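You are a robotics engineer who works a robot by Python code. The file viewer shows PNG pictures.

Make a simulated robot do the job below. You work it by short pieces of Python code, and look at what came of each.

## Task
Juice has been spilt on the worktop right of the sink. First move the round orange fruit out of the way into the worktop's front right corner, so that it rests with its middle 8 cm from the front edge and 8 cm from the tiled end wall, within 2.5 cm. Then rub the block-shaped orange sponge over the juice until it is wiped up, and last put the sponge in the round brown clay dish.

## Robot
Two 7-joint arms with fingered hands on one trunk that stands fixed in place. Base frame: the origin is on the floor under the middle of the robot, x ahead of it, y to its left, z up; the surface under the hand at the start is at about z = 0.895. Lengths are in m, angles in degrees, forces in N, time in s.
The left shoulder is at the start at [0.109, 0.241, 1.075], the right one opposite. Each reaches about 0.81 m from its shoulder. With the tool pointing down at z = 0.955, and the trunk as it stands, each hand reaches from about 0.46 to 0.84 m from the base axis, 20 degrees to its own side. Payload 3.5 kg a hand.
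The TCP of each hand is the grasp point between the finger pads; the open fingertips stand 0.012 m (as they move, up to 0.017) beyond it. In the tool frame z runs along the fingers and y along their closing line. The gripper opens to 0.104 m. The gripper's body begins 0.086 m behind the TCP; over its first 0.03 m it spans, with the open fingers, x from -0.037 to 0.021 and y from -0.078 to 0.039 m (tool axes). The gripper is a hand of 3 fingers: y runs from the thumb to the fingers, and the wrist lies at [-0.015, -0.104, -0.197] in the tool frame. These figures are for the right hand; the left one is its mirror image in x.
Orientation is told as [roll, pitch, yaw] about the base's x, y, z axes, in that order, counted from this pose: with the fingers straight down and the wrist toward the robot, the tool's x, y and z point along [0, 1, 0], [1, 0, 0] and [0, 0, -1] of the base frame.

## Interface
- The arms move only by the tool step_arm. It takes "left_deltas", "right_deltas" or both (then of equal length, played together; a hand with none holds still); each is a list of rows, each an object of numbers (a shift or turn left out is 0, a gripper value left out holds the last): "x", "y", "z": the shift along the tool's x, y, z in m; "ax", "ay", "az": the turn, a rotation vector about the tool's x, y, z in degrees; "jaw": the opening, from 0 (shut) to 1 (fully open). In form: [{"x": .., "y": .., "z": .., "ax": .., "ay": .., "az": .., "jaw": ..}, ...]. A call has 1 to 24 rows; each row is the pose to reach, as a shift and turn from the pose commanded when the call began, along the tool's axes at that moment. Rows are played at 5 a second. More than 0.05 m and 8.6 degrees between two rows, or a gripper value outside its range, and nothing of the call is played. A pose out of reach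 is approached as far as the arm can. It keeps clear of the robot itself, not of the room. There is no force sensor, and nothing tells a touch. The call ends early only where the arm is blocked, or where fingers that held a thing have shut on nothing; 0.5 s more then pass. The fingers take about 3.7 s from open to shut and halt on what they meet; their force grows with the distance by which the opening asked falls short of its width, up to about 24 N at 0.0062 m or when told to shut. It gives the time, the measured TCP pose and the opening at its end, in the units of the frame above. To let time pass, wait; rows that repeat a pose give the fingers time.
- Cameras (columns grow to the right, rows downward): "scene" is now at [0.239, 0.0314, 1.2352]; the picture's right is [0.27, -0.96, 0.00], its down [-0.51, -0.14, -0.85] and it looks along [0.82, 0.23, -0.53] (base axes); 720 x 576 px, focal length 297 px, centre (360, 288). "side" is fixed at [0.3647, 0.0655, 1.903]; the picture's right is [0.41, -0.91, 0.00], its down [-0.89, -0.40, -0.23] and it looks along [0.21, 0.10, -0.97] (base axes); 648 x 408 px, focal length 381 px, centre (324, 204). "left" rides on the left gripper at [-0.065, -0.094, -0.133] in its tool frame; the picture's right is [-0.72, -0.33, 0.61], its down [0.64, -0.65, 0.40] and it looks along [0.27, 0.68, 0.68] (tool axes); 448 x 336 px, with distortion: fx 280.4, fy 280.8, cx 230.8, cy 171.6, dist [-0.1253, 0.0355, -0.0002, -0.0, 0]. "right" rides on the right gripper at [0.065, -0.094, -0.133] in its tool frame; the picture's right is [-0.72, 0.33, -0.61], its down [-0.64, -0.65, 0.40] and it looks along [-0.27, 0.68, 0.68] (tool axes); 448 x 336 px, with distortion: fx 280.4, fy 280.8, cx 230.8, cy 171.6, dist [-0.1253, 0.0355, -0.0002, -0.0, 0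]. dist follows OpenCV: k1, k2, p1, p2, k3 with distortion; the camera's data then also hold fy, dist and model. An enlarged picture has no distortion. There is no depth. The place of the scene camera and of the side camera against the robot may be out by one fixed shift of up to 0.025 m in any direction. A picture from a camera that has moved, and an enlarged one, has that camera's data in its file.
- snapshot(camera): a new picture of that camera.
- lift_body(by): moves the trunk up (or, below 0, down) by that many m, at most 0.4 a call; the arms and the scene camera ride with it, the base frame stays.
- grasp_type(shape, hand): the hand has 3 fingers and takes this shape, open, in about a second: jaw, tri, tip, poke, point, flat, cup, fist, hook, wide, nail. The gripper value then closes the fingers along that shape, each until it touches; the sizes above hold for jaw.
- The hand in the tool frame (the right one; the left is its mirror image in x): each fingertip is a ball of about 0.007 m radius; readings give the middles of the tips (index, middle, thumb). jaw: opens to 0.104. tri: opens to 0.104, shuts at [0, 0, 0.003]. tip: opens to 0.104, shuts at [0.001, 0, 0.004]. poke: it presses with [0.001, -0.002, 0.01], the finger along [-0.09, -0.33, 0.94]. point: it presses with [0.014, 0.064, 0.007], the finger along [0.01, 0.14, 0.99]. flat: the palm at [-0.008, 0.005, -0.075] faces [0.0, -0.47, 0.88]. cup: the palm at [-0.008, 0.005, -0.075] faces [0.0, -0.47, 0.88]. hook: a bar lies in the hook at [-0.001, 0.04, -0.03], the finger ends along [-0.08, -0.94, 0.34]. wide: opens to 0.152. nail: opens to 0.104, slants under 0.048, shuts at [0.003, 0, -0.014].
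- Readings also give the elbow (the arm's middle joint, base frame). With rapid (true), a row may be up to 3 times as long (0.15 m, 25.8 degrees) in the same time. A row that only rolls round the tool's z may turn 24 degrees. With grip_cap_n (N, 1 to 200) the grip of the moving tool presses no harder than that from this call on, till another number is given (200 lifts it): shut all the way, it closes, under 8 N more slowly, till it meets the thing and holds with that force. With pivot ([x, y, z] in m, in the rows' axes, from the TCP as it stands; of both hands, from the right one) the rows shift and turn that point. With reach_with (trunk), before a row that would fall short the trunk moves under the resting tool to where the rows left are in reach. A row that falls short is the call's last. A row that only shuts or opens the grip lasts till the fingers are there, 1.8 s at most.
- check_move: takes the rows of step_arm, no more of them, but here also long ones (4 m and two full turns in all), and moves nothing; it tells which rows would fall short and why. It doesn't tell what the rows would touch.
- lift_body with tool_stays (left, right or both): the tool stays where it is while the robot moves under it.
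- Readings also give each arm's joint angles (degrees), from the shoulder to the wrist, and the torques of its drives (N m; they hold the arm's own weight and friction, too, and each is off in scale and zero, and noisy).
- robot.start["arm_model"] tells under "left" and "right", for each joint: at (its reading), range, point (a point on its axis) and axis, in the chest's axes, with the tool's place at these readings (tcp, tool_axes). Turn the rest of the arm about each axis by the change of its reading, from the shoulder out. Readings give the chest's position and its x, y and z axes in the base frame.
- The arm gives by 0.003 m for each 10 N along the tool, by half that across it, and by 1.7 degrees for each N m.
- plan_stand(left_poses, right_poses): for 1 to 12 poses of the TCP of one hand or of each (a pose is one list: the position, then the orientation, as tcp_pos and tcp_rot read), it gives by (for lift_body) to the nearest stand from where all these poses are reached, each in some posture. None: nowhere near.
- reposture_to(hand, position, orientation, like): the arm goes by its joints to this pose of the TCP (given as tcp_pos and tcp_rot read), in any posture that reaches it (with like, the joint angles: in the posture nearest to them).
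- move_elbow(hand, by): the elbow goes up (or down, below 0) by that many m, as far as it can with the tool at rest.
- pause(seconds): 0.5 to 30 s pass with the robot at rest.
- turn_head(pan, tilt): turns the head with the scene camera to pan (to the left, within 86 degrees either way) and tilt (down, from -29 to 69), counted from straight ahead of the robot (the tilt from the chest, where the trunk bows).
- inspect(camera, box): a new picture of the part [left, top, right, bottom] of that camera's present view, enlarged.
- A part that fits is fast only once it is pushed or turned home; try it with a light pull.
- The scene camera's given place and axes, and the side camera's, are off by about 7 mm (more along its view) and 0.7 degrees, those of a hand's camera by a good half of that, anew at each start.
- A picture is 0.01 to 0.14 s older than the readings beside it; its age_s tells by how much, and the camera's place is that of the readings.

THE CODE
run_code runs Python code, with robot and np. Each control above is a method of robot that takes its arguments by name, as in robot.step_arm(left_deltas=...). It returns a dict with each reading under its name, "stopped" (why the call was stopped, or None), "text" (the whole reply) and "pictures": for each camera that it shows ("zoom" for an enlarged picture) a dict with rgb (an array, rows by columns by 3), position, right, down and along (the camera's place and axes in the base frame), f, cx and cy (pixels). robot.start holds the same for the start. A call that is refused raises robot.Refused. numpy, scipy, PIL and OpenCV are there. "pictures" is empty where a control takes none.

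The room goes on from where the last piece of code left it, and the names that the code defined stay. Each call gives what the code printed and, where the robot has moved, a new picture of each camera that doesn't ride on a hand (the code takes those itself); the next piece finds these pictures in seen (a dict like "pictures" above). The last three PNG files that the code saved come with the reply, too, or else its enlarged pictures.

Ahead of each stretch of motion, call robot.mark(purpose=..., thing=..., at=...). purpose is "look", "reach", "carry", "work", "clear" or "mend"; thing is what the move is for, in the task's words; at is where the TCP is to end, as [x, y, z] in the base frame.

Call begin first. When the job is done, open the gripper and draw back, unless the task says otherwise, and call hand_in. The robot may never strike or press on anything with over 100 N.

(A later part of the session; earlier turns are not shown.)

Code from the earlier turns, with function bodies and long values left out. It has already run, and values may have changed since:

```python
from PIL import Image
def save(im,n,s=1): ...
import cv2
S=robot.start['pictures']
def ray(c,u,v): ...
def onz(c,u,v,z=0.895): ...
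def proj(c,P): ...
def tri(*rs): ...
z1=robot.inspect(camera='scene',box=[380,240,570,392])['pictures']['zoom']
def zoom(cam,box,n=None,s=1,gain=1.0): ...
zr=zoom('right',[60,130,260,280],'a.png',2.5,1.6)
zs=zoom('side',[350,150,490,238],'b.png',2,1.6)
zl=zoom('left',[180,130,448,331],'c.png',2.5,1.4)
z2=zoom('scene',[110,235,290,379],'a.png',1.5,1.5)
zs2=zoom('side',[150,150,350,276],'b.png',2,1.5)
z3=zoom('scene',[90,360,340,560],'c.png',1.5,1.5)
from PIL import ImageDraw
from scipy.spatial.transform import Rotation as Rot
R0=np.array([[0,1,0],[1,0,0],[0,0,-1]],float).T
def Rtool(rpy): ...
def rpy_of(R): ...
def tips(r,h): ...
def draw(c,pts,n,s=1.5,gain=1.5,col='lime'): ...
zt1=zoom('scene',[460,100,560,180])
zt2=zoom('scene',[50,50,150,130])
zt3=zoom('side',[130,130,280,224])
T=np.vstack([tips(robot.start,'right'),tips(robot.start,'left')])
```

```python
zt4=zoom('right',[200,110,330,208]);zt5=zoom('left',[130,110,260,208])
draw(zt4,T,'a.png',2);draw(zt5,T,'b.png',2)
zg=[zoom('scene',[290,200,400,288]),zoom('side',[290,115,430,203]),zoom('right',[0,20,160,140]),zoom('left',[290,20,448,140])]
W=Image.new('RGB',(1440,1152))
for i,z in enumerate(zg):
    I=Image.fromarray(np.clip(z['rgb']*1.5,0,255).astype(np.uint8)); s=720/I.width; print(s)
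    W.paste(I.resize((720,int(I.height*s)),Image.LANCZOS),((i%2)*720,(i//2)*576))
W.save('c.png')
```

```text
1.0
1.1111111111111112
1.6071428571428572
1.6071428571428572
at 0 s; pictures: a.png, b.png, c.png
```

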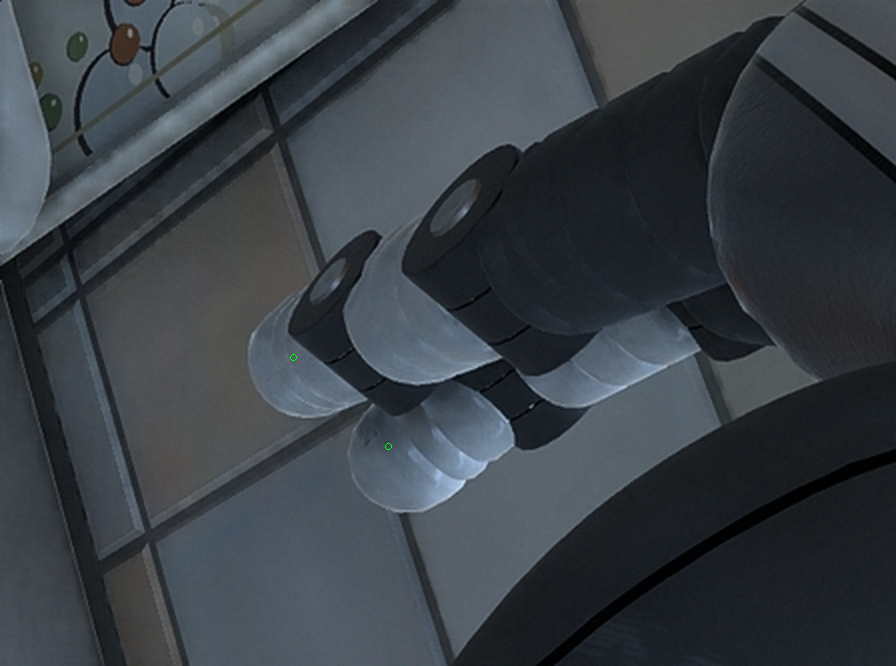

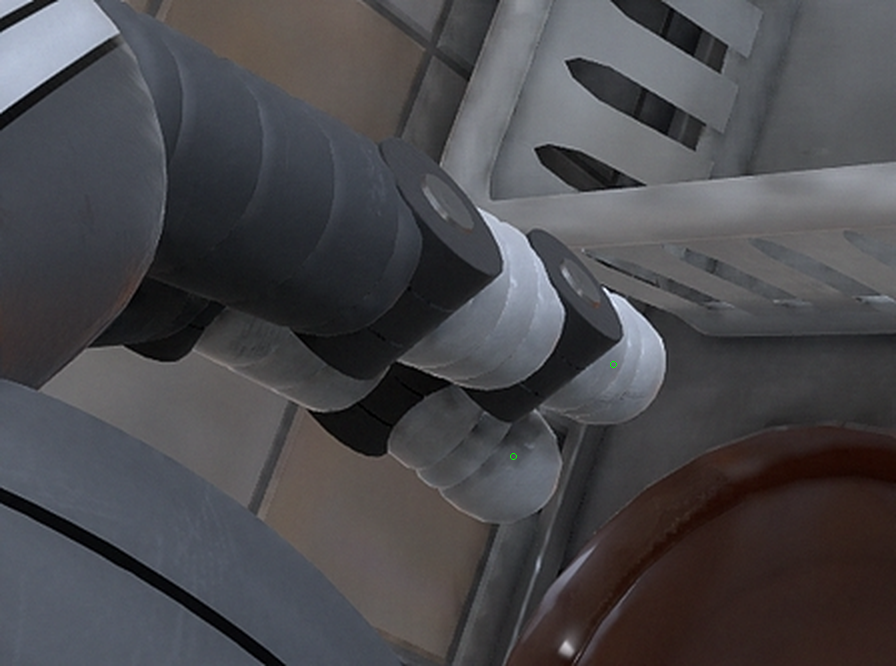

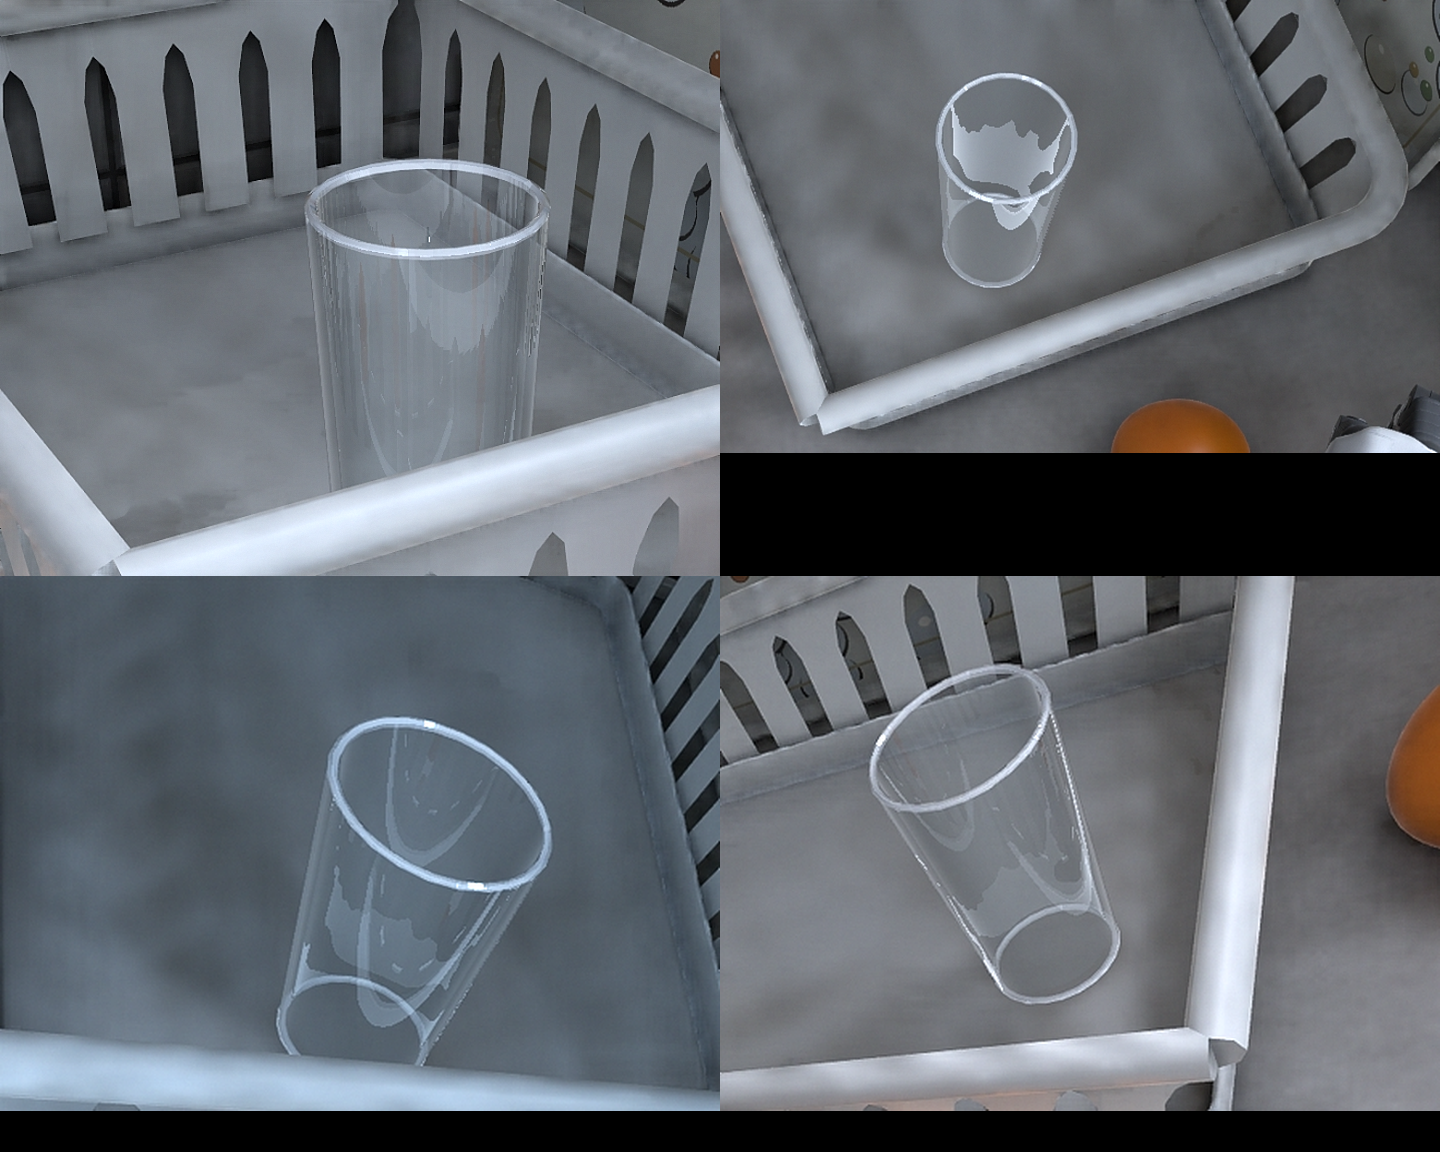

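```python
from scipy.optimize import least_squares
obs=[] # name, cam, pic, u,v, sigma(rad-ish)
def O(n,cam,c,u,v,s,sig=0.0015): obs.append((n,cam,c,u/s,v/s,sig))
O('A','scene',z1,937,476,1.5);O('A','right',zr,936,590,2.5);O('A','side',zs,1061,548,2)
O('B','scene',z1,692,260,1.5);O('B','right',zr,909,320,2.5);O('B','side',zs,946,213,2)
O('C','scene',z1,961,405,1.5);O('C','right',zr,979,574,2.5);O('C','side',zs,1091,527,2)
O('or','scene',z1,245,475,1.5,.003);O('or','right',zr,329,408,2.5,.003);O('or','side',zs,273,519,2)
for n,a,b,c in [('NR',(728,612),(738,352),(775,376)),('NL',(460,612),(574,324),(652,508)),('FL',(626,379),(630,92),(474,350)),('FR',(846,381),(786,116),(572,232)),('NRb',(769,733),(752,377),(804,404)),('NLb',(510,735),(598,354),(693,532))]:
    O(n,'scene',z2,*a,1.5,.003);O(n,'side',zs2,*b,2);O(n,'left',zl,*c,2.5,.003)
O('gl','scene',zg[0],428,208,1,.002);O('gl','side',zg[1],1006-720,138,1.1111);O('gl','right',zg[2],440,803-576,1.60714,.002);O('gl','left',zg[3],961-720,737-576,1.60714,.002)
O('glb','side',zg[1],992-720,242,1.1111);O('glb','right',zg[2],353,1033-576,1.60714,.004);O('glb','left',zg[3],1058-720,954-576,1.60714,.002)
O('bc','scene',zg[0],120,560,1,.003);O('bc','side',zg[1],818-720,411,1.1111);O('bc','left',zg[3],1209-720,1038-576,1.60714,.003)
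O('jr','scene',z3,566,376,1.5,.005);O('jr','side',zs2,749,727,2,.002)
O('jl','scene',z3,254,438,1.5,.006);O('jl','side',zs2,560,731,2,.003)
known={'ri':T[0],'rm':T[1],'rt':T[2],'li':T[3],'lm':T[4],'lt':T[5]}
O('ri','scene',zt1,360,495,1.5,.003);O('rm','scene',zt1,545,515,1.5,.004);O('rt','scene',zt1,655,715,1.5,.005)
O('li','scene',zt2,685,678,1.5,.003);O('lm','scene',zt2,553,688,1.5,.003)
O('lt','side',zt3,420,712,2,.003);O('li','side',zt3,710,243,2,.003)
O('ri','right',zt4,303,362,2,.005);O('rm','right',zt4,405,455,2,.005)
O('li','left',zt5,610,368,2,.005);O('lm','left',zt5,503,464,2,.005)
cams=['scene','side','right','left']
def corr(c,p):
    R=Rot.from_rotvec(p[3:6]).as_matrix();d=dict(c)
    d['position']=np.array(c['position'])+p[:3]
    for k in('right','down','along'): d[k]=R@np.array(c[k])
    return d
names=sorted({o[0] for o in obs}-set(known))
P0=[tri(*[ray(o[2],o[3],o[4]) for o in obs if o[0]==n])[0] for n in names]
def res(x):
    cp={c:x[6*i:6*i+6] for i,c in enumerate(cams)};P=dict(known);P.update({n:x[24+3*i:27+3*i] for i,n in enumerate(names)})
    r=[]
    for n,cam,c,u,v,s in obs:
        r+=list((proj(corr(c,cp[cam]),P[n])-[u,v])/c['f']/s)
    for c in cams:
        h=c in('right','left')
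        r+=list(cp[c][:3]/(0.003 if h else 0.016))+list(cp[c][3:]/np.radians(0.3 if h else 0.5))
    return np.array(r)
sol=least_squares(res,np.r_[np.zeros(24),np.ravel(P0)])
x=sol.x;CP={c:x[6*i:6*i+6] for i,c in enumerate(cams)}
for c in cams: print(c,CP[c][:3],np.degrees(CP[c][3:]))
PT={n:x[24+3*i:27+3*i] for i,n in enumerate(names)}
for n in names: print(n,PT[n])
print(np.round(sol.fun,1))
```

```text
scene [-0.0141  0.0069  0.0133] [-0.4316  0.2206 -0.5179]
side [-0.0096  0.0075  0.0148] [ 0.0106 -0.1696  0.0846]
right [0.0002 0.0015 0.0001] [-0.0435  0.2468 -0.0056]
left [ 0.0039  0.0004 -0.0044] [-0.2334 -0.4494  0.3343]
A [ 0.7272 -0.1832  0.8993]
B [ 0.7979 -0.1112  0.9274]
C [ 0.725  -0.1809  0.9291]
FL [0.5855 0.4048 0.942 ]
FR [0.6025 0.3402 0.9424]
NL [0.4887 0.3806 0.9396]
NLb [0.4866 0.3787 0.8978]
NR [0.5049 0.3145 0.9399]
NRb [0.5047 0.3136 0.8977]
bc [0.5596 0.2041 1.0189]
gl [0.7116 0.1753 1.0465]
glb [0.7126 0.1751 0.9036]
jl [0.3389 0.3206 0.8913]
jr [0.3732 0.2488 0.8955]
or [0.63   0.0345 0.9292]
[-0.6 -0.1  0.3  0.6  0.4 -0.3  0.5 -0.  -0.4 -0.4  0.   0.1  0.1  0.
 -0.  -0.1 -0.1 -0.1 -0.1 -0.   0.2  0.2 -0.2 -0.1 -0.3  0.5 -0.5 -0.
  0.  -0.7  0.2 -0.3 -0.  -0.5  0.3  0.5  0.1  0.3 -0.6  0.2 -0.1 -0.6
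  0.4  0.  -0.3  0.5 -0.4 -0.1 -0.7  0.4  0.4 -0.1 -0.  -0.5 -0.   0.1
 -0.3 -0.4  0.3 -0.2  0.2 -0.4  0.2  0.7  0.2  0.  -0.3  0.4  0.3 -0.2
 -0.4  0.1  0.  -0.  -0.2 -0.1  0.4  0.4 -0.2  0.  -0.6  0.1  0.8 -0.3
 -0.1  0.   0.1 -0.1  1.  -0.6 -0.  -0.3 -0.9  0.2 -0.2  0.2  0.7  0.1
 -0.1 -0.5 -0.5  0.2  0.4 -0.1 -0.5 -0.5  0.   0.5  0.5  0.3 -0.9  0.4
  0.8 -0.9  0.4 -1.  -0.6  0.5  0.9  0.  -0.3  0.2  0.1  0.5  0.  -0.1
  0.8 -0.   1.3  0.1 -1.5 -0.8 -1.5  1.1]
at 0 s; pictures: none, as the robot has not moved
```

```python
def C(c,cam): return corr(c,CP[cam])
# worktop right end (top edge)
print('end edge')
for u,v in [(440,203),(670,340),(890,470)]: print(onz(C(z1,'scene'),u/1.5,v/1.5))
for u,v in [(790,116),(854,350),(914,575)]: print(onz(C(zr,'right'),u/2.5,v/2.5))
for u,v in [(781,4),(905,268),(1028,530)]: print(onz(C(zs,'side'),u/2,v/2))
print('front edge silhouette from above')
for u,v in [(5,803),(460,701),(905,603)]: print(onz(C(zr,'right'),u/2.5,v/2.5,0.885),onz(C(zr,'right'),u/2.5,v/2.5,0.86))
for u,v in [(798,660),(1020,570)]: print(onz(C(zs,'side'),u/2,v/2,0.885),onz(C(zs,'side'),u/2,v/2,0.86))
for u,v in [(905,815),(1280,668)]: print(onz(C(zs2,'side'),u/2,v/2,0.885),onz(C(zs2,'side'),u/2,v/2,0.86))
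print('scene highlight')
for u,v in [(0,850),(500,592),(1075,303)]: print(onz(C(z3,'scene'),u/1.5,v/1.5,0.893))
for u,v in [(165,860),(560,665),(905,490)]: print(onz(C(z1,'scene'),u/1.5,v/1.5,0.893))
```

```text
end edge
[ 0.8753 -0.0297  0.895 ]
[ 0.7938 -0.1107  0.895 ]
[ 0.7327 -0.1721  0.895 ]
[ 0.869  -0.0343  0.895 ]
[ 0.7947 -0.109   0.895 ]
[ 0.7294 -0.1737  0.895 ]
[ 0.8553 -0.0477  0.895 ]
[ 0.7908 -0.1118  0.895 ]
[ 0.7291 -0.1731  0.895 ]
front edge silhouette from above
[0.5165 0.0315 0.885 ] [0.5207 0.0304 0.86  ]
[ 0.5995 -0.0529  0.885 ] [ 0.6083 -0.0586  0.86  ]
[ 0.7234 -0.1799  0.885 ] [ 0.739  -0.1925  0.86  ]
[ 0.6669 -0.1265  0.885 ] [ 0.6744 -0.1313  0.86  ]
[ 0.7202 -0.1775  0.885 ] [ 0.729  -0.1835  0.86  ]
[0.3665 0.1773 0.885 ] [0.3667 0.1799 0.86  ]
[0.4855 0.0609 0.885 ] [0.4887 0.0606 0.86  ]
scene highlight
[0.2557 0.3001 0.893 ]
[0.3245 0.2309 0.893 ]
[0.4325 0.1192 0.893 ]
[0.5155 0.0404 0.893 ]
[ 0.6132 -0.0611  0.893 ]
[ 0.7255 -0.1757  0.893 ]
at 0 s; pictures: none, as the robot has not moved
```

```python
D=np.array([1,1,0])/2**.5;Rr=np.array([1,-1,0])/2**.5
def dr(P): return np.array([P@D,P@Rr,P[2]])
def W_(d,r,z): return D*d+Rr*r+np.array([0,0,z])
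def ortho(c,z,n,d0=0.33,d1=1.0,r0=-0.12,r1=0.70,ppm=1600,gain=1.6):
    rr=np.arange(r0,r1,1/ppm);dd=np.arange(d1,d0,-1/ppm)
    RR,DD=np.meshgrid(rr,dd)
    P=DD[...,None]*D+RR[...,None]*Rr+np.array([0,0,z])
    q=P-c['position'];x=q@c['right']/(q@c['along']);y=q@c['down']/(q@c['along'])
    if c.get('dist') is not None:
        k1,k2=c['dist'][:2];r=x*x+y*y;s=1+k1*r+k2*r*r;x=x*s;y=y*s
    im=cv2.remap(c['rgb'],(c['cx']+c['f']*x-.5).astype(np.float32),(c['cy']+c.get('fy',c['f'])*y-.5).astype(np.float32),cv2.INTER_CUBIC)
    im=np.clip(im*gain,0,255).astype(np.uint8)
    st=0.05 if ppm<3000 else 0.02
    for r in np.arange(np.ceil(r0/st)*st,r1,st):
        u=int((r-r0)*ppm);im[::4,u:u+1]=(0,255,255);cv2.putText(im,'%.2f'%r,(u+2,12),0,0.4,(255,255,0))
    for d in np.arange(np.ceil(d0/st)*st,d1,st):
        v=int((d1-d)*ppm);im[v:v+1,::4]=(0,255,255);cv2.putText(im,'%.2f'%d,(2,v-2),0,0.4,(255,255,0))
    Image.fromarray(im).save(n)
zs3=zoom('side',[160,60,500,274])
ortho(C(zs3,'side'),0.895,'a.png');ortho(C(zs3,'side'),1.015,'b.png')
zw=zoom('side',[420,0,648,300],'c.png',2,1.5)
```

```text
at 0 s; pictures: a.png, b.png, c.png
```

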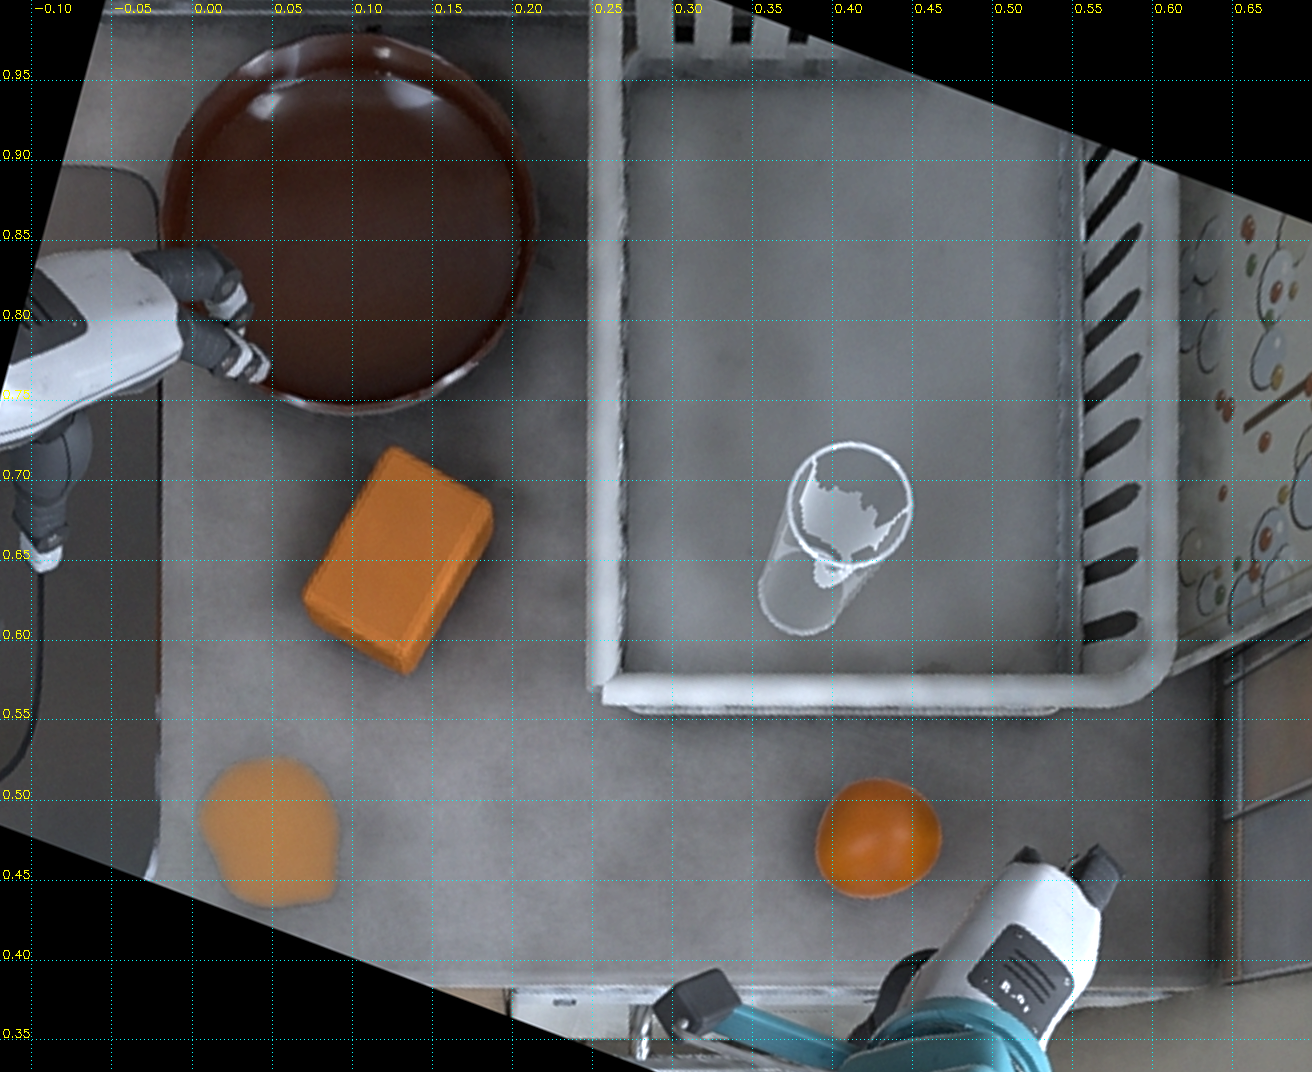

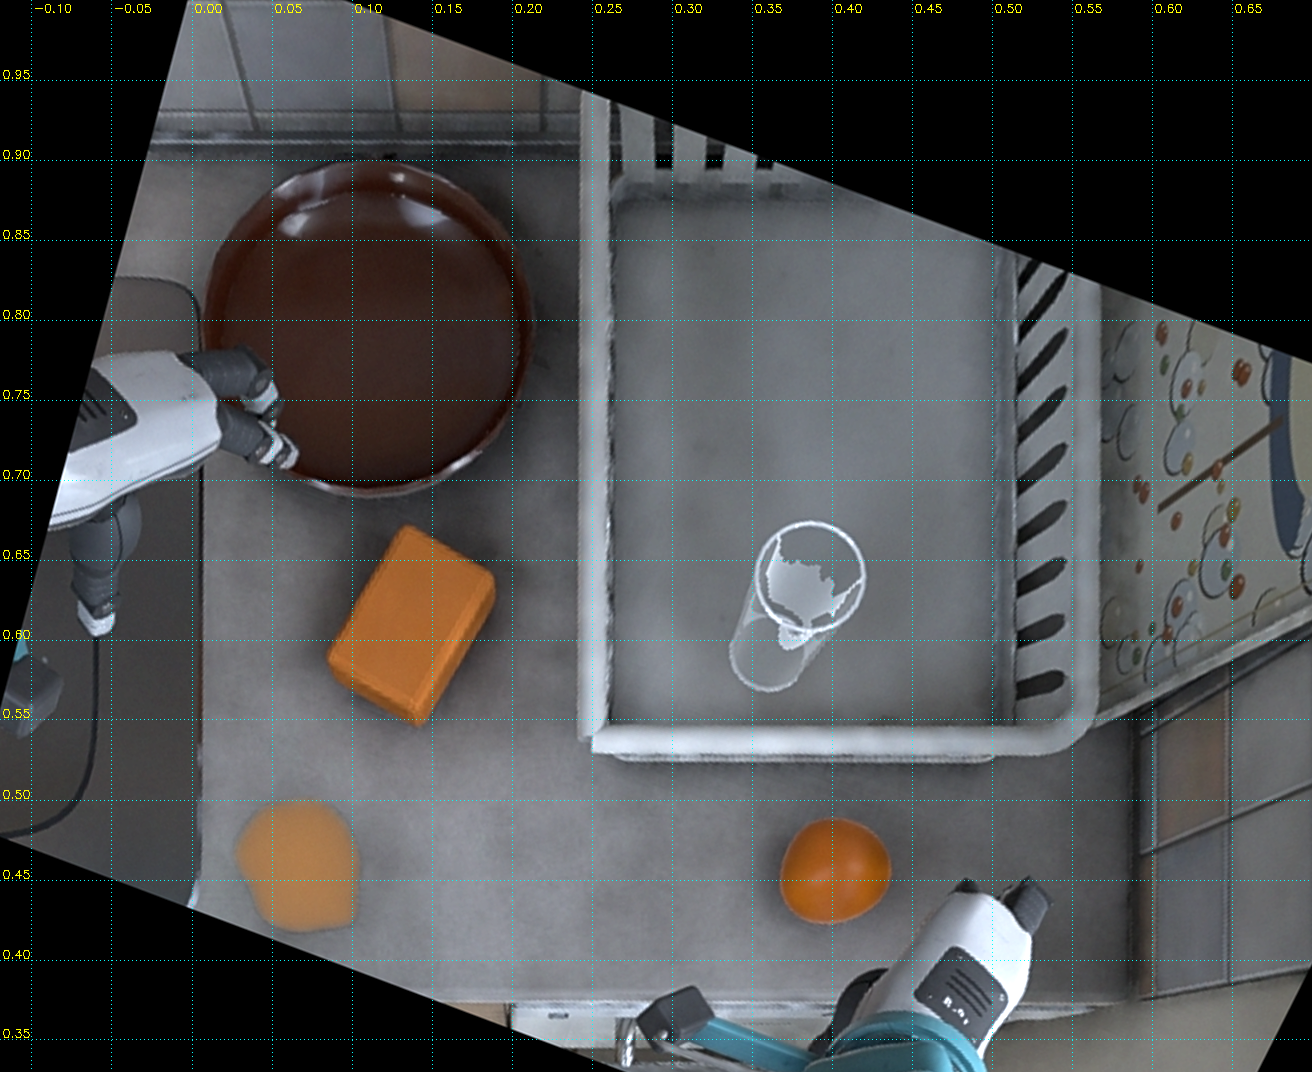

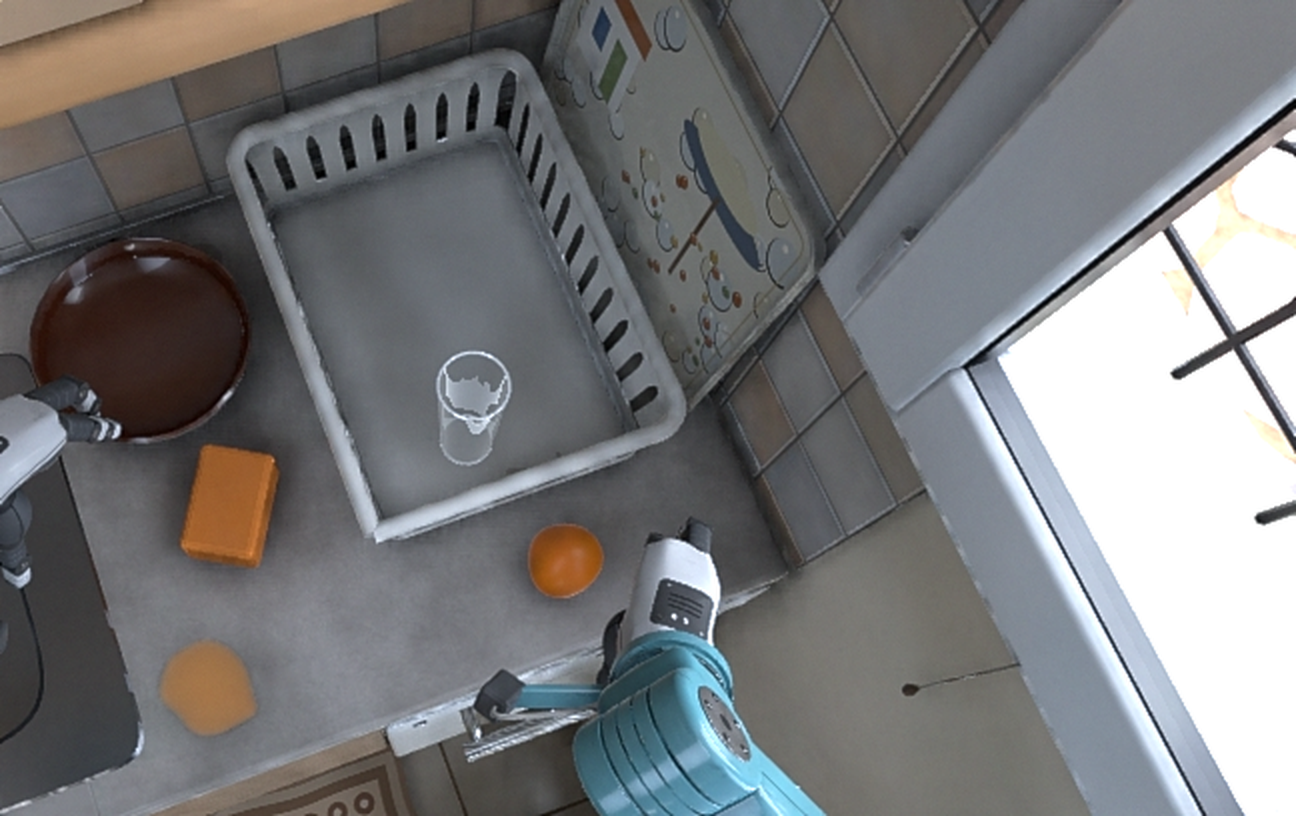

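```python
print('win',dr(tri(ray(C(zw,'side'),410,136),ray(C(S['right'],'right'),772/2.5,183/2.5))[0]))
def omask(c,seed):
    im=c['rgb'].astype(float);m=((im[...,0]-im[...,2])/(im.sum(2)+10)>0.2).astype(np.uint8)
    m=cv2.morphologyEx(m,cv2.MORPH_CLOSE,np.ones((3,3)))
    cs,_=cv2.findContours(m,cv2.RETR_EXTERNAL,cv2.CHAIN_APPROX_NONE)
    cs=[k for k in cs if cv2.pointPolygonTest(k,(float(seed[0]),float(seed[1])),False)>=0]
    return cs[0][:,0].astype(float)+.5
def fit_ball(views,P):
    RS=[]
    for c in views:
        k=omask(c,proj(c,P))[::3];RS.append((c['position'],np.array([ray(c,u,v)[1] for u,v in k])))
    f=lambda x:np.concatenate([np.linalg.norm(np.cross(x[:3]-o,d),axis=1)-x[3] for o,d in RS])
    s=least_squares(f,np.r_[P,0.034]);return s.x,s.fun.min(),s.fun.max()
b=fit_ball([C(z1,'scene'),C(zr,'right'),C(zs,'side')],PT['or']);print(b,dr(b[0][:3]))
OR=b[0][:3]
from scipy.spatial.transform import Slerp
CMD={h:[np.array(robot.start[h+'_tcp_pos'],float),Rtool(robot.start[h+'_tcp_rot'])] for h in('left','right')}
def rows_for(h,poses,base=None):
    p0,Rb=base or CMD[h];out=[]
    for q in poses:
        s=Rb.T@(q[0]-p0);a=Rot.from_matrix(Rb.T@q[1]).as_rotvec(degrees=True)
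        r=dict(x=s[0],y=s[1],z=s[2],ax=a[0],ay=a[1],az=a[2])
        if len(q)>2 and q[2] is not None: r['jaw']=q[2]
        out.append({k:round(float(v),5) for k,v in r.items()})
    return out
GOAL=W_(0.464,0.560,OR[2]);print(GOAL)
for yaw in(-15,-22,-30):
    Rg=Rtool([0,0,yaw])
    r=robot.check_move(right_deltas=rows_for('right',[(OR+[-.01,-.01,0.11],Rg),(OR,Rg),(OR+[0,0,.025],Rg),(GOAL+[0,0,.025],Rg),(GOAL,Rg),(GOAL+[0,0,.08],Rg)]))
    print(yaw,r['text'])
```

```text
win [0.5651 0.631  1.1968]
(array([0.6296, 0.0345, 0.9299, 0.0353]), np.float64(-0.0025603717177764412), np.float64(0.0027792682650746164)) [0.4696 0.4208 0.9299]
[ 0.7241 -0.0679  0.9299]
-15 every row is in reach
right fingertips at the last pose, as now bent (base frame): [[0.783, -0.077, 1.006], [0.779, -0.093, 1.005], [0.668, -0.052, 1.007]]
-22 every row is in reach
right fingertips at the last pose, as now bent (base frame): [[0.781, -0.084, 1.006], [0.776, -0.1, 1.005], [0.67, -0.046, 1.007]]
-30 every row is in reach
right fingertips at the last pose, as now bent (base frame): [[0.778, -0.091, 1.006], [0.771, -0.107, 1.005], [0.674, -0.038, 1.007]]
at 0 s; pictures: scene, side
```

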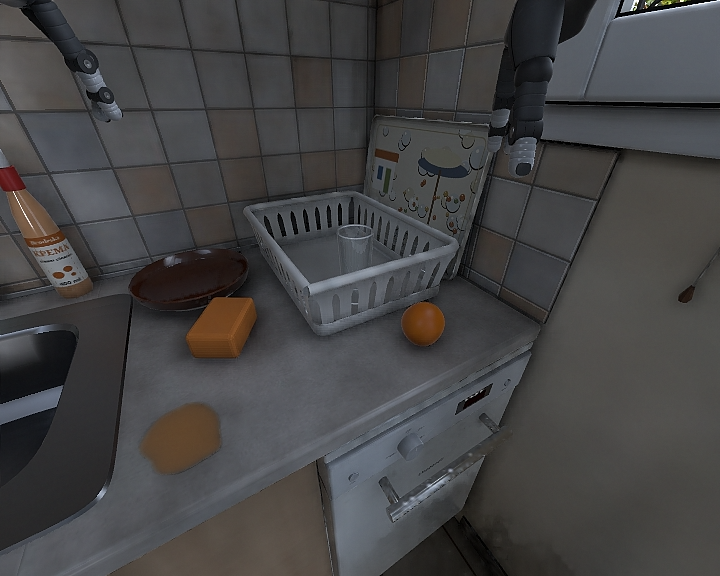

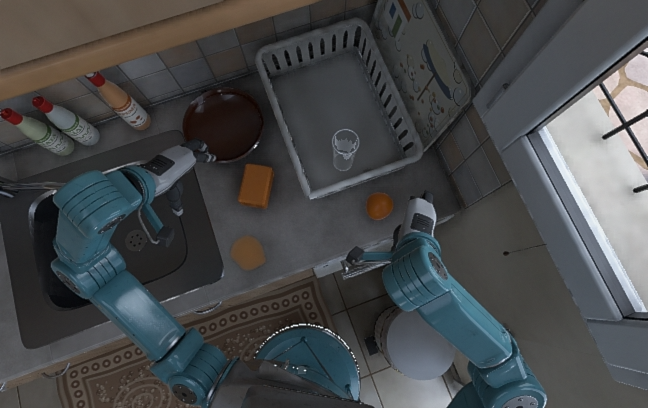

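```python
from math import comb
def ease(t): return 0.75*(t*t*(3-2*t))+0.25*t
def bez(ctrl,t):
    n=len(ctrl)-1;return sum(comb(n,i)*t**i*(1-t)**(n-i)*np.array(c,float) for i,c in enumerate(ctrl))
def curve(h,ctrl,R1,n,jaw=None,rot_span=(0,1),base=None,ez=ease):
    p0,Rb=base or CMD[h];ctrl=[p0]+list(ctrl)
    ts=np.linspace(0,1,400);P=np.array([bez(ctrl,t) for t in ts]);L=np.r_[0,np.cumsum(np.linalg.norm(np.diff(P,axis=0),axis=1))]
    sl=Slerp([0,1],Rot.from_matrix([Rb,R1]));out=[]
    for i in range(1,n+1):
        s=ez(i/n);p=np.array([np.interp(s*L[-1],L,P[:,k]) for k in range(3)])
        a=ez(np.clip((i/n-rot_span[0])/(rot_span[1]-rot_span[0]),0,1))
        j=None if jaw is None else (jaw if np.isscalar(jaw) else jaw[0]+(jaw[1]-jaw[0])*i/n)
        out.append((p,sl(min(a,1)).as_matrix(),j))
    return out
def show(r,h):
    print('t',r['time'],'stopped',r['stopped'])
    for k in('tcp_pos','tcp_rot','grip_width','fingertips','joint angles','joint torques','elbow'): print(' ',k,r[h+'_'+k])
    print('  dr',dr(np.array(r[h+'_tcp_pos'])),'cmd',CMD[h][0],'chest',r['chest position'])
def go(h,poses,**kw):
    global last
    r=robot.step_arm(**{h+'_deltas':rows_for(h,poses)},**kw)
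    CMD[h]=[poses[-1][0].copy(),poses[-1][1].copy()];last=r;show(r,h)
    if r['stopped']: print(r['text'])
    return r
Rg=Rtool([0,0,-23])
pre=OR+[0,0,0.06]-D*0.002
poses=curve('right',[pre+[0,0,0.12]-D*0.008,pre],Rg,10,rot_span=(0,0.7))
print(robot.check_move(right_deltas=rows_for('right',poses))['text'])
robot.mark(purpose='reach',thing='round orange fruit',at=[float(v) for v in OR])
r=go('right',poses);print(r['text']);print(r['pictures'].keys())
hr=robot.snapshot(camera='right')['pictures']['right']
draw(C(hr,'right'),[OR],'a.png',2.5)
zz=zoom('scene',[340,170,570,354]);draw(C(zz,'scene'),list(tips(r,'right'))+[OR],'b.png')
```

```text
every row is in reach
right fingertips at the last pose, as now bent (base frame): [[0.685, 0.016, 0.986], [0.679, 0.0, 0.985], [0.574, 0.056, 0.987]]
t 2.4 stopped None
  tcp_pos [0.6292, 0.0338, 0.989]
  tcp_rot [0.1, -0.1, -22.7]
  grip_width 0.1038
  fingertips [[0.0056, 0.0578, 0.0025], [-0.0107, 0.0592, 0.004], [0.0003, -0.0583, 0.0028]]
  joint angles [121.1, -5.0, -92.8, 62.5, -110.5, 93.3, -91.8]
  joint torques [13.89, 2.66, 5.81, -1.64, -0.46, -0.34, 0.05]
  elbow [0.3956, -0.1854, 1.1581]
  dr [0.4688 0.421  0.989 ] cmd [0.6281 0.0331 0.9899] chest [0.0899, -0.0007, 1.081]
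time: 2.4
left_tcp_pos: [0.4415, 0.3775, 1.2369]
left_tcp_rot: [0.0, 0.0, 0.1]
left_grip_width: 0.1037
left_shape: jaw
left_fingertips: [[-0.0057, 0.0584, 0.0025], [0.0111, 0.0594, 0.0035], [0.0002, -0.0585, 0.0023]]
left_joint angles: [148.4, 61.3, -71.0, 89.6, 93.5, -115.2, 29.7]
left_joint torques: [7.42, -6.23, 3.31, -1.15, -0.24, 0.55, 0.07]
left_elbow: [0.2234, 0.4936, 1.196]
right_tcp_pos: [0.6292, 0.0338, 0.989]
right_tcp_rot: [0.1, -0.1, -22.7]
right_grip_width: 0.1038
right_shape: jaw
right_fingertips: [[0.0056, 0.0578, 0.0025], [-0.0107, 0.0592, 0.004], [0.0003, -0.0583, 0.0028]]
right_joint angles: [121.1, -5.0, -92.8, 62.5, -110.5, 93.3, -91.8]
right_joint torques: [13.89, 2.66, 5.81, -1.64, -0.46, -0.34, 0.05]
right_elbow: [0.3956, -0.1854, 1.1581]
right joints allow a turn about the tool's z of: [30.0, -70.0]
trunk travel left (down, up): [-0.174, 0.58]
chest position: [0.0899, -0.0007, 1.081]
chest axes: [[0.9683, 0.0, -0.2497], [0.0, 1.0, 0.0], [0.2497, 0.0, 0.9683]]
head pan, tilt: [15.4, 32.2]
dict_keys([])
at 2 s; pictures: scene, side, a.png, b.png
```

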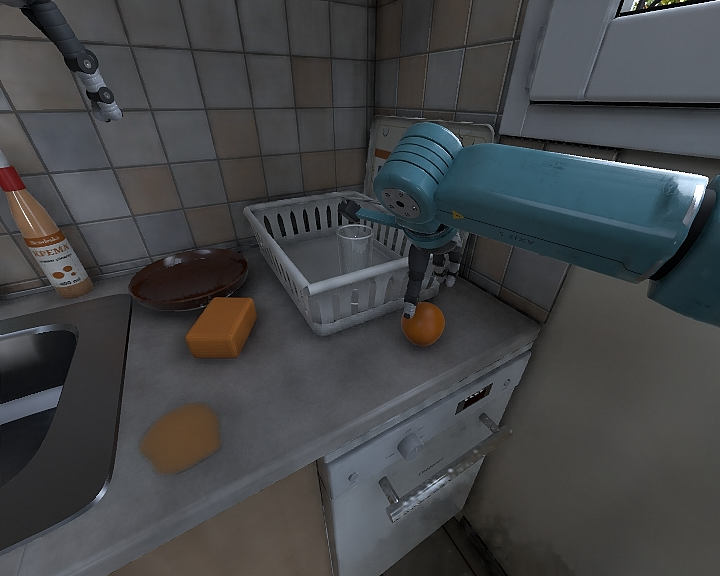

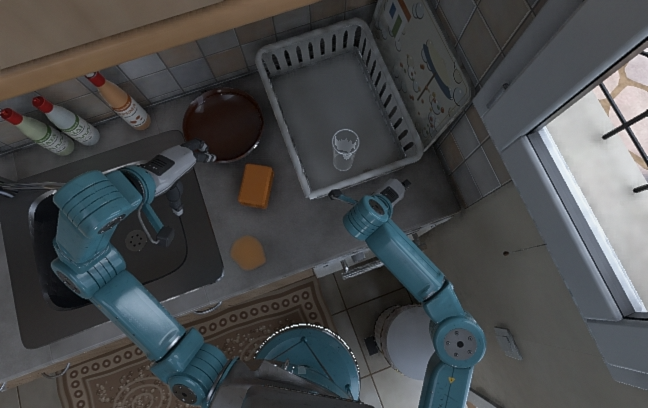

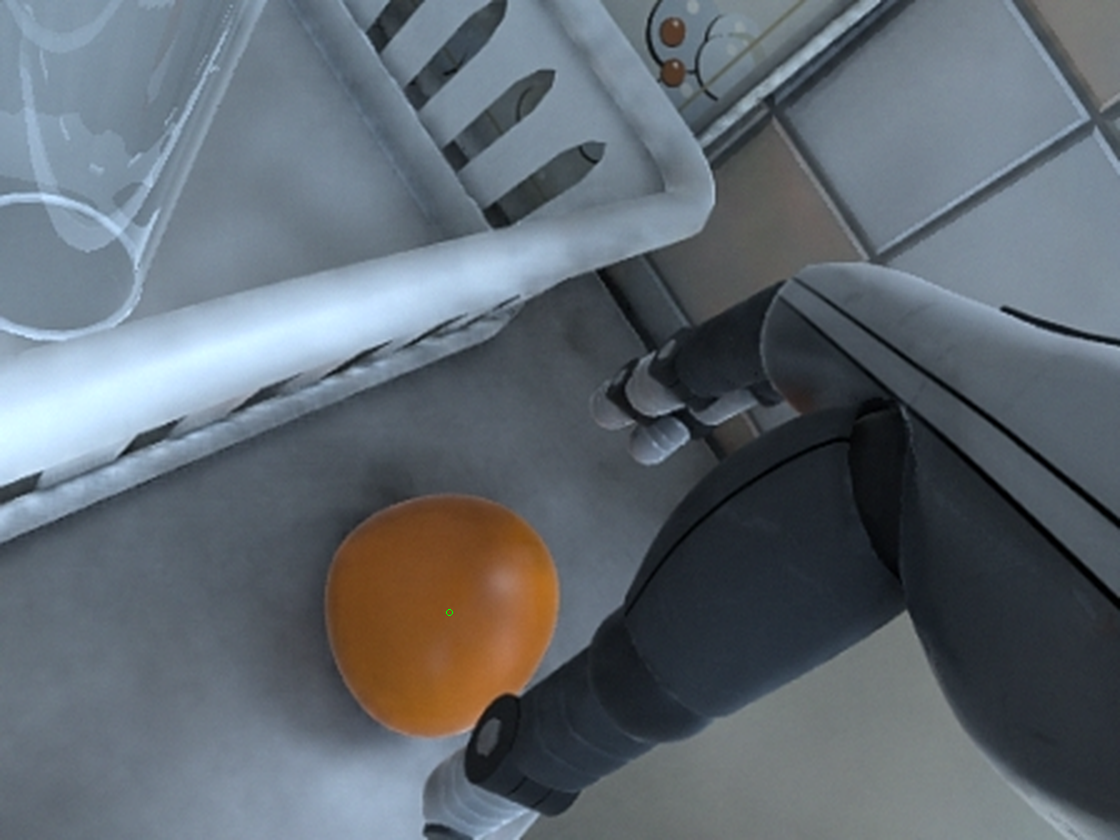

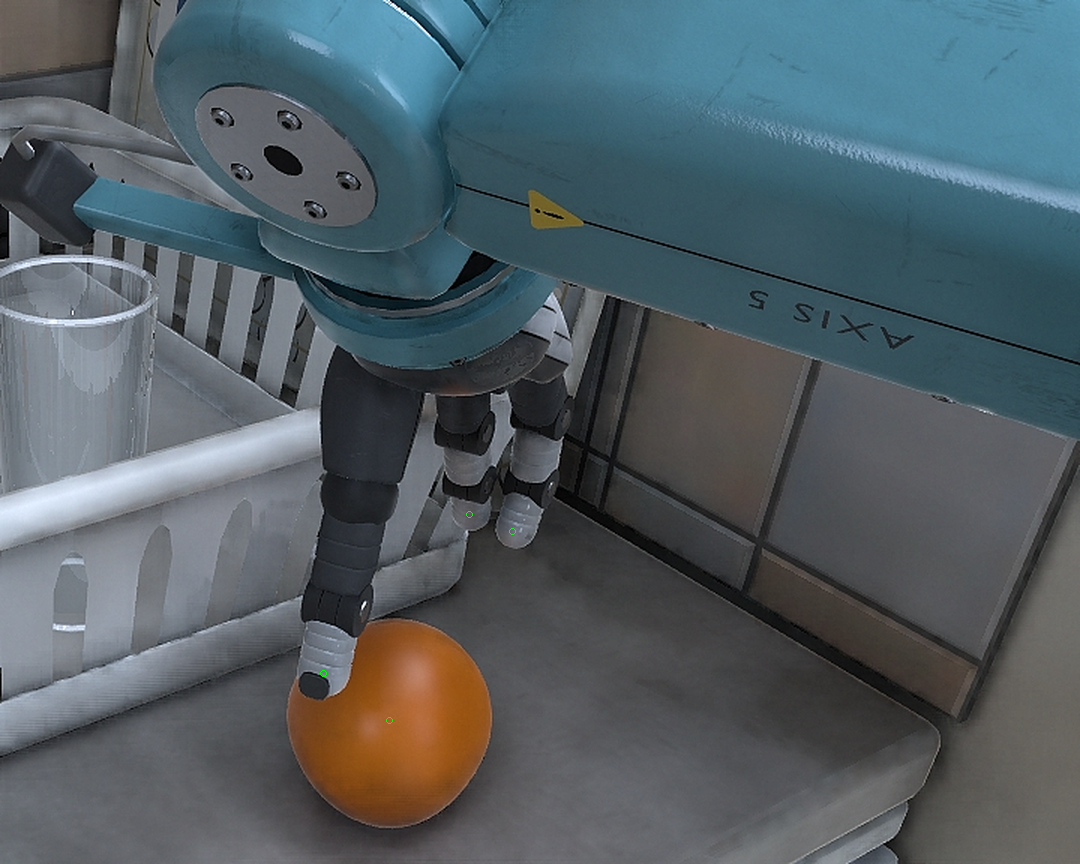

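```python
G1=OR+[-0.001,0.0,-0.001]
poses=curve('right',[G1],Rg,4,jaw=(1,0.88))
poses.append((G1,Rg,0.0))
r=go('right',poses,grip_cap_n=12)
hr2=robot.snapshot(camera='right')['pictures']['right']
draw(C(hr2,'right'),[OR],'a.png',2.5)
zz=zoom('scene',[340,220,540,380]);draw(C(zz,'scene'),list(tips(r,'right'))+[OR],'b.png')
```

```text
t 5.5 stopped None
  tcp_pos [0.6309, 0.0339, 0.929]
  tcp_rot [0.2, 0.0, -22.7]
  grip_width 0.0678
  fingertips [[0.006, 0.0393, 0.0038], [-0.0109, 0.0389, 0.0039], [-0.0005, -0.0421, 0.0033]]
  joint angles [114.4, -4.1, -94.9, 65.8, -115.6, 90.5, -87.5]
  joint torques [14.4, 1.83, 6.0, -1.35, -0.45, -0.24, 0.05]
  elbow [0.4052, -0.1892, 1.1285]
  dr [0.4701 0.4221 0.929 ] cmd [0.6286 0.0345 0.9289] chest [0.0892, -0.0004, 1.0815]
at 6 s; pictures: scene, side, a.png, b.png
```

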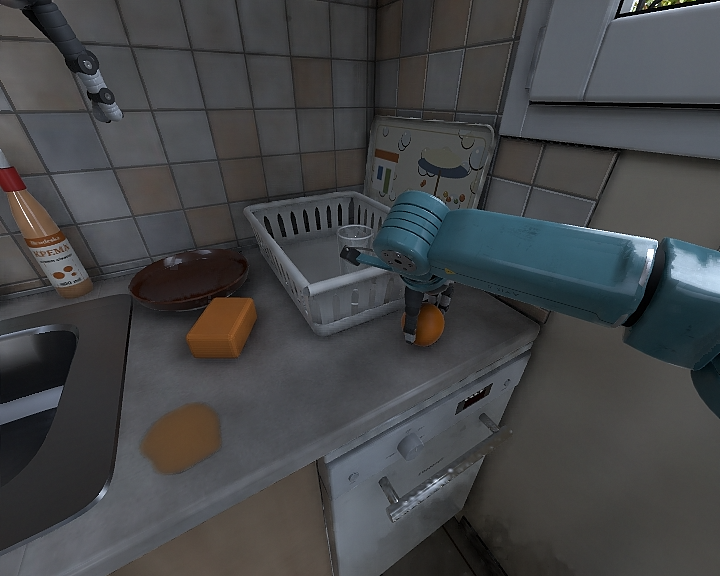

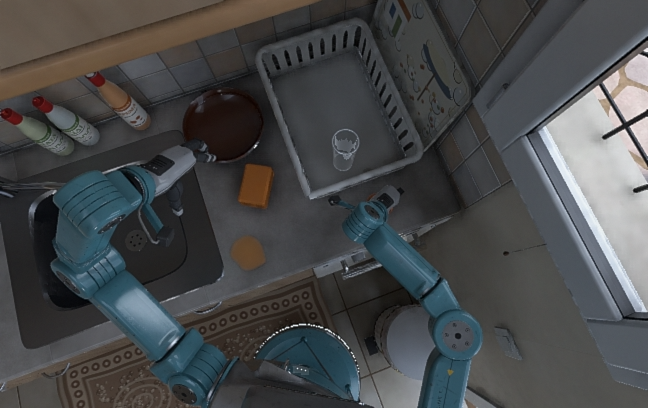

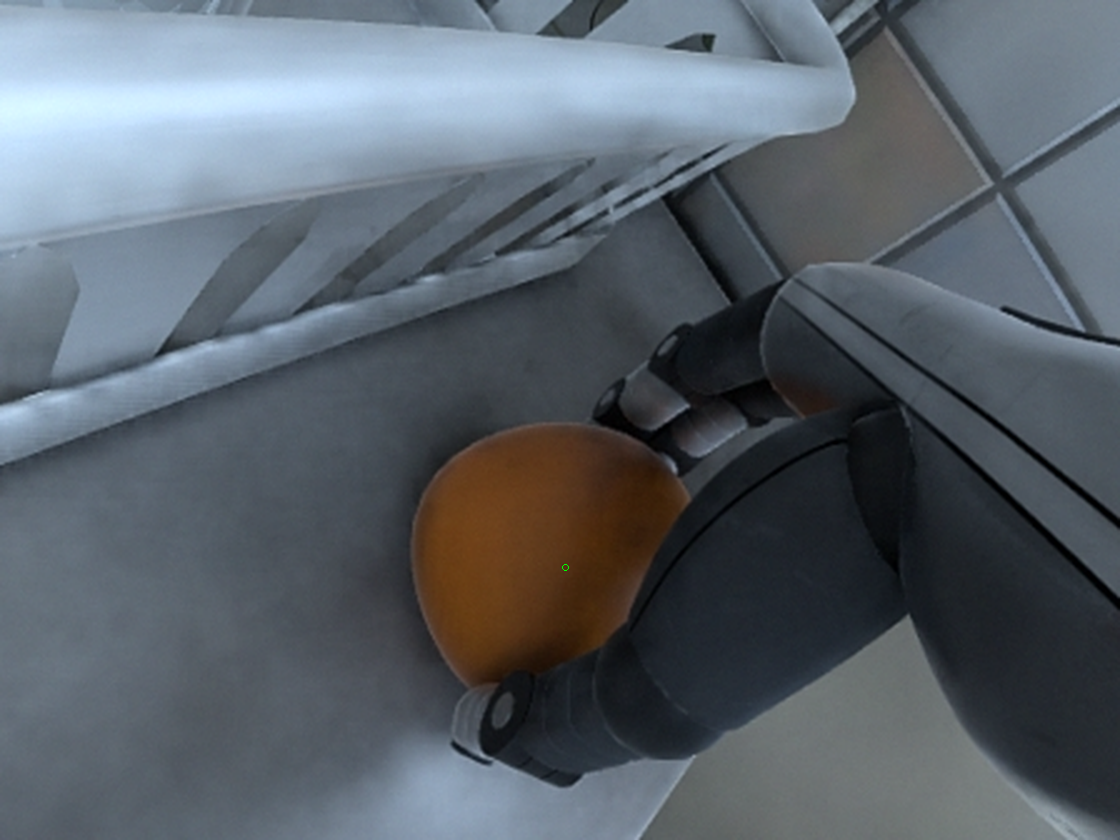

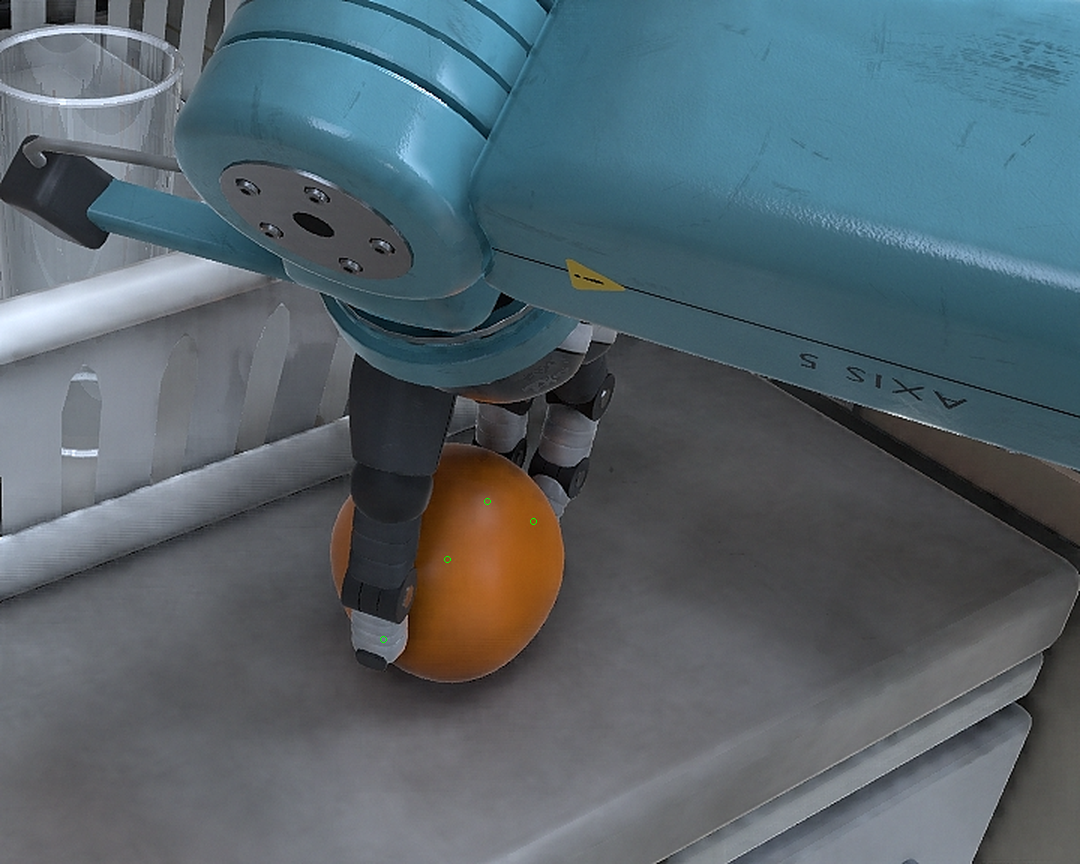

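```python
G2=G1+(W_(0.464,0.559,OR[2])-OR)
poses=curve('right',[G1+[0,0,0.04],G2+[0,0,0.04],G2],Rg,10)
print(robot.check_move(right_deltas=rows_for('right',poses))['text'])
robot.mark(purpose='carry',thing='round orange fruit',at=[float(v) for v in G2])
r=go('right',poses)
hr3=robot.snapshot(camera='right')['pictures']['right']
draw(C(hr3,'right'),[GOAL],'a.png',2.5)
zz=zoom('scene',[400,240,570,376]);draw(C(zz,'scene'),list(tips(r,'right'))+[GOAL],'b.png')
zq=zoom('side',[350,150,490,238]);draw(C(zq,'side'),list(tips(r,'right'))+[GOAL],'c.png',2)
```

```text
every row is in reach
right fingertips at the last pose, as now bent (base frame): [[0.762, -0.077, 0.924], [0.755, -0.092, 0.924], [0.685, -0.051, 0.925]]
t 8.0 stopped None
  tcp_pos [0.7233, -0.0649, 0.9305]
  tcp_rot [0.2, -0.1, -22.7]
  grip_width 0.0659
  fingertips [[0.006, 0.0393, 0.0038], [-0.0109, 0.0389, 0.0039], [0.0013, -0.0425, 0.0031]]
  joint angles [112.4, 2.0, -95.6, 48.8, -115.6, 78.6, -107.4]
  joint torques [15.78, 1.3, 5.09, -0.81, -0.36, -0.4, 0.1]
  elbow [0.4094, -0.2233, 1.1174]
  dr [0.4656 0.5573 0.9305] cmd [ 0.7224 -0.0672  0.9289] chest [0.0891, -0.0004, 1.0816]
at 8 s; pictures: scene, side, a.png, b.png, c.png
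```

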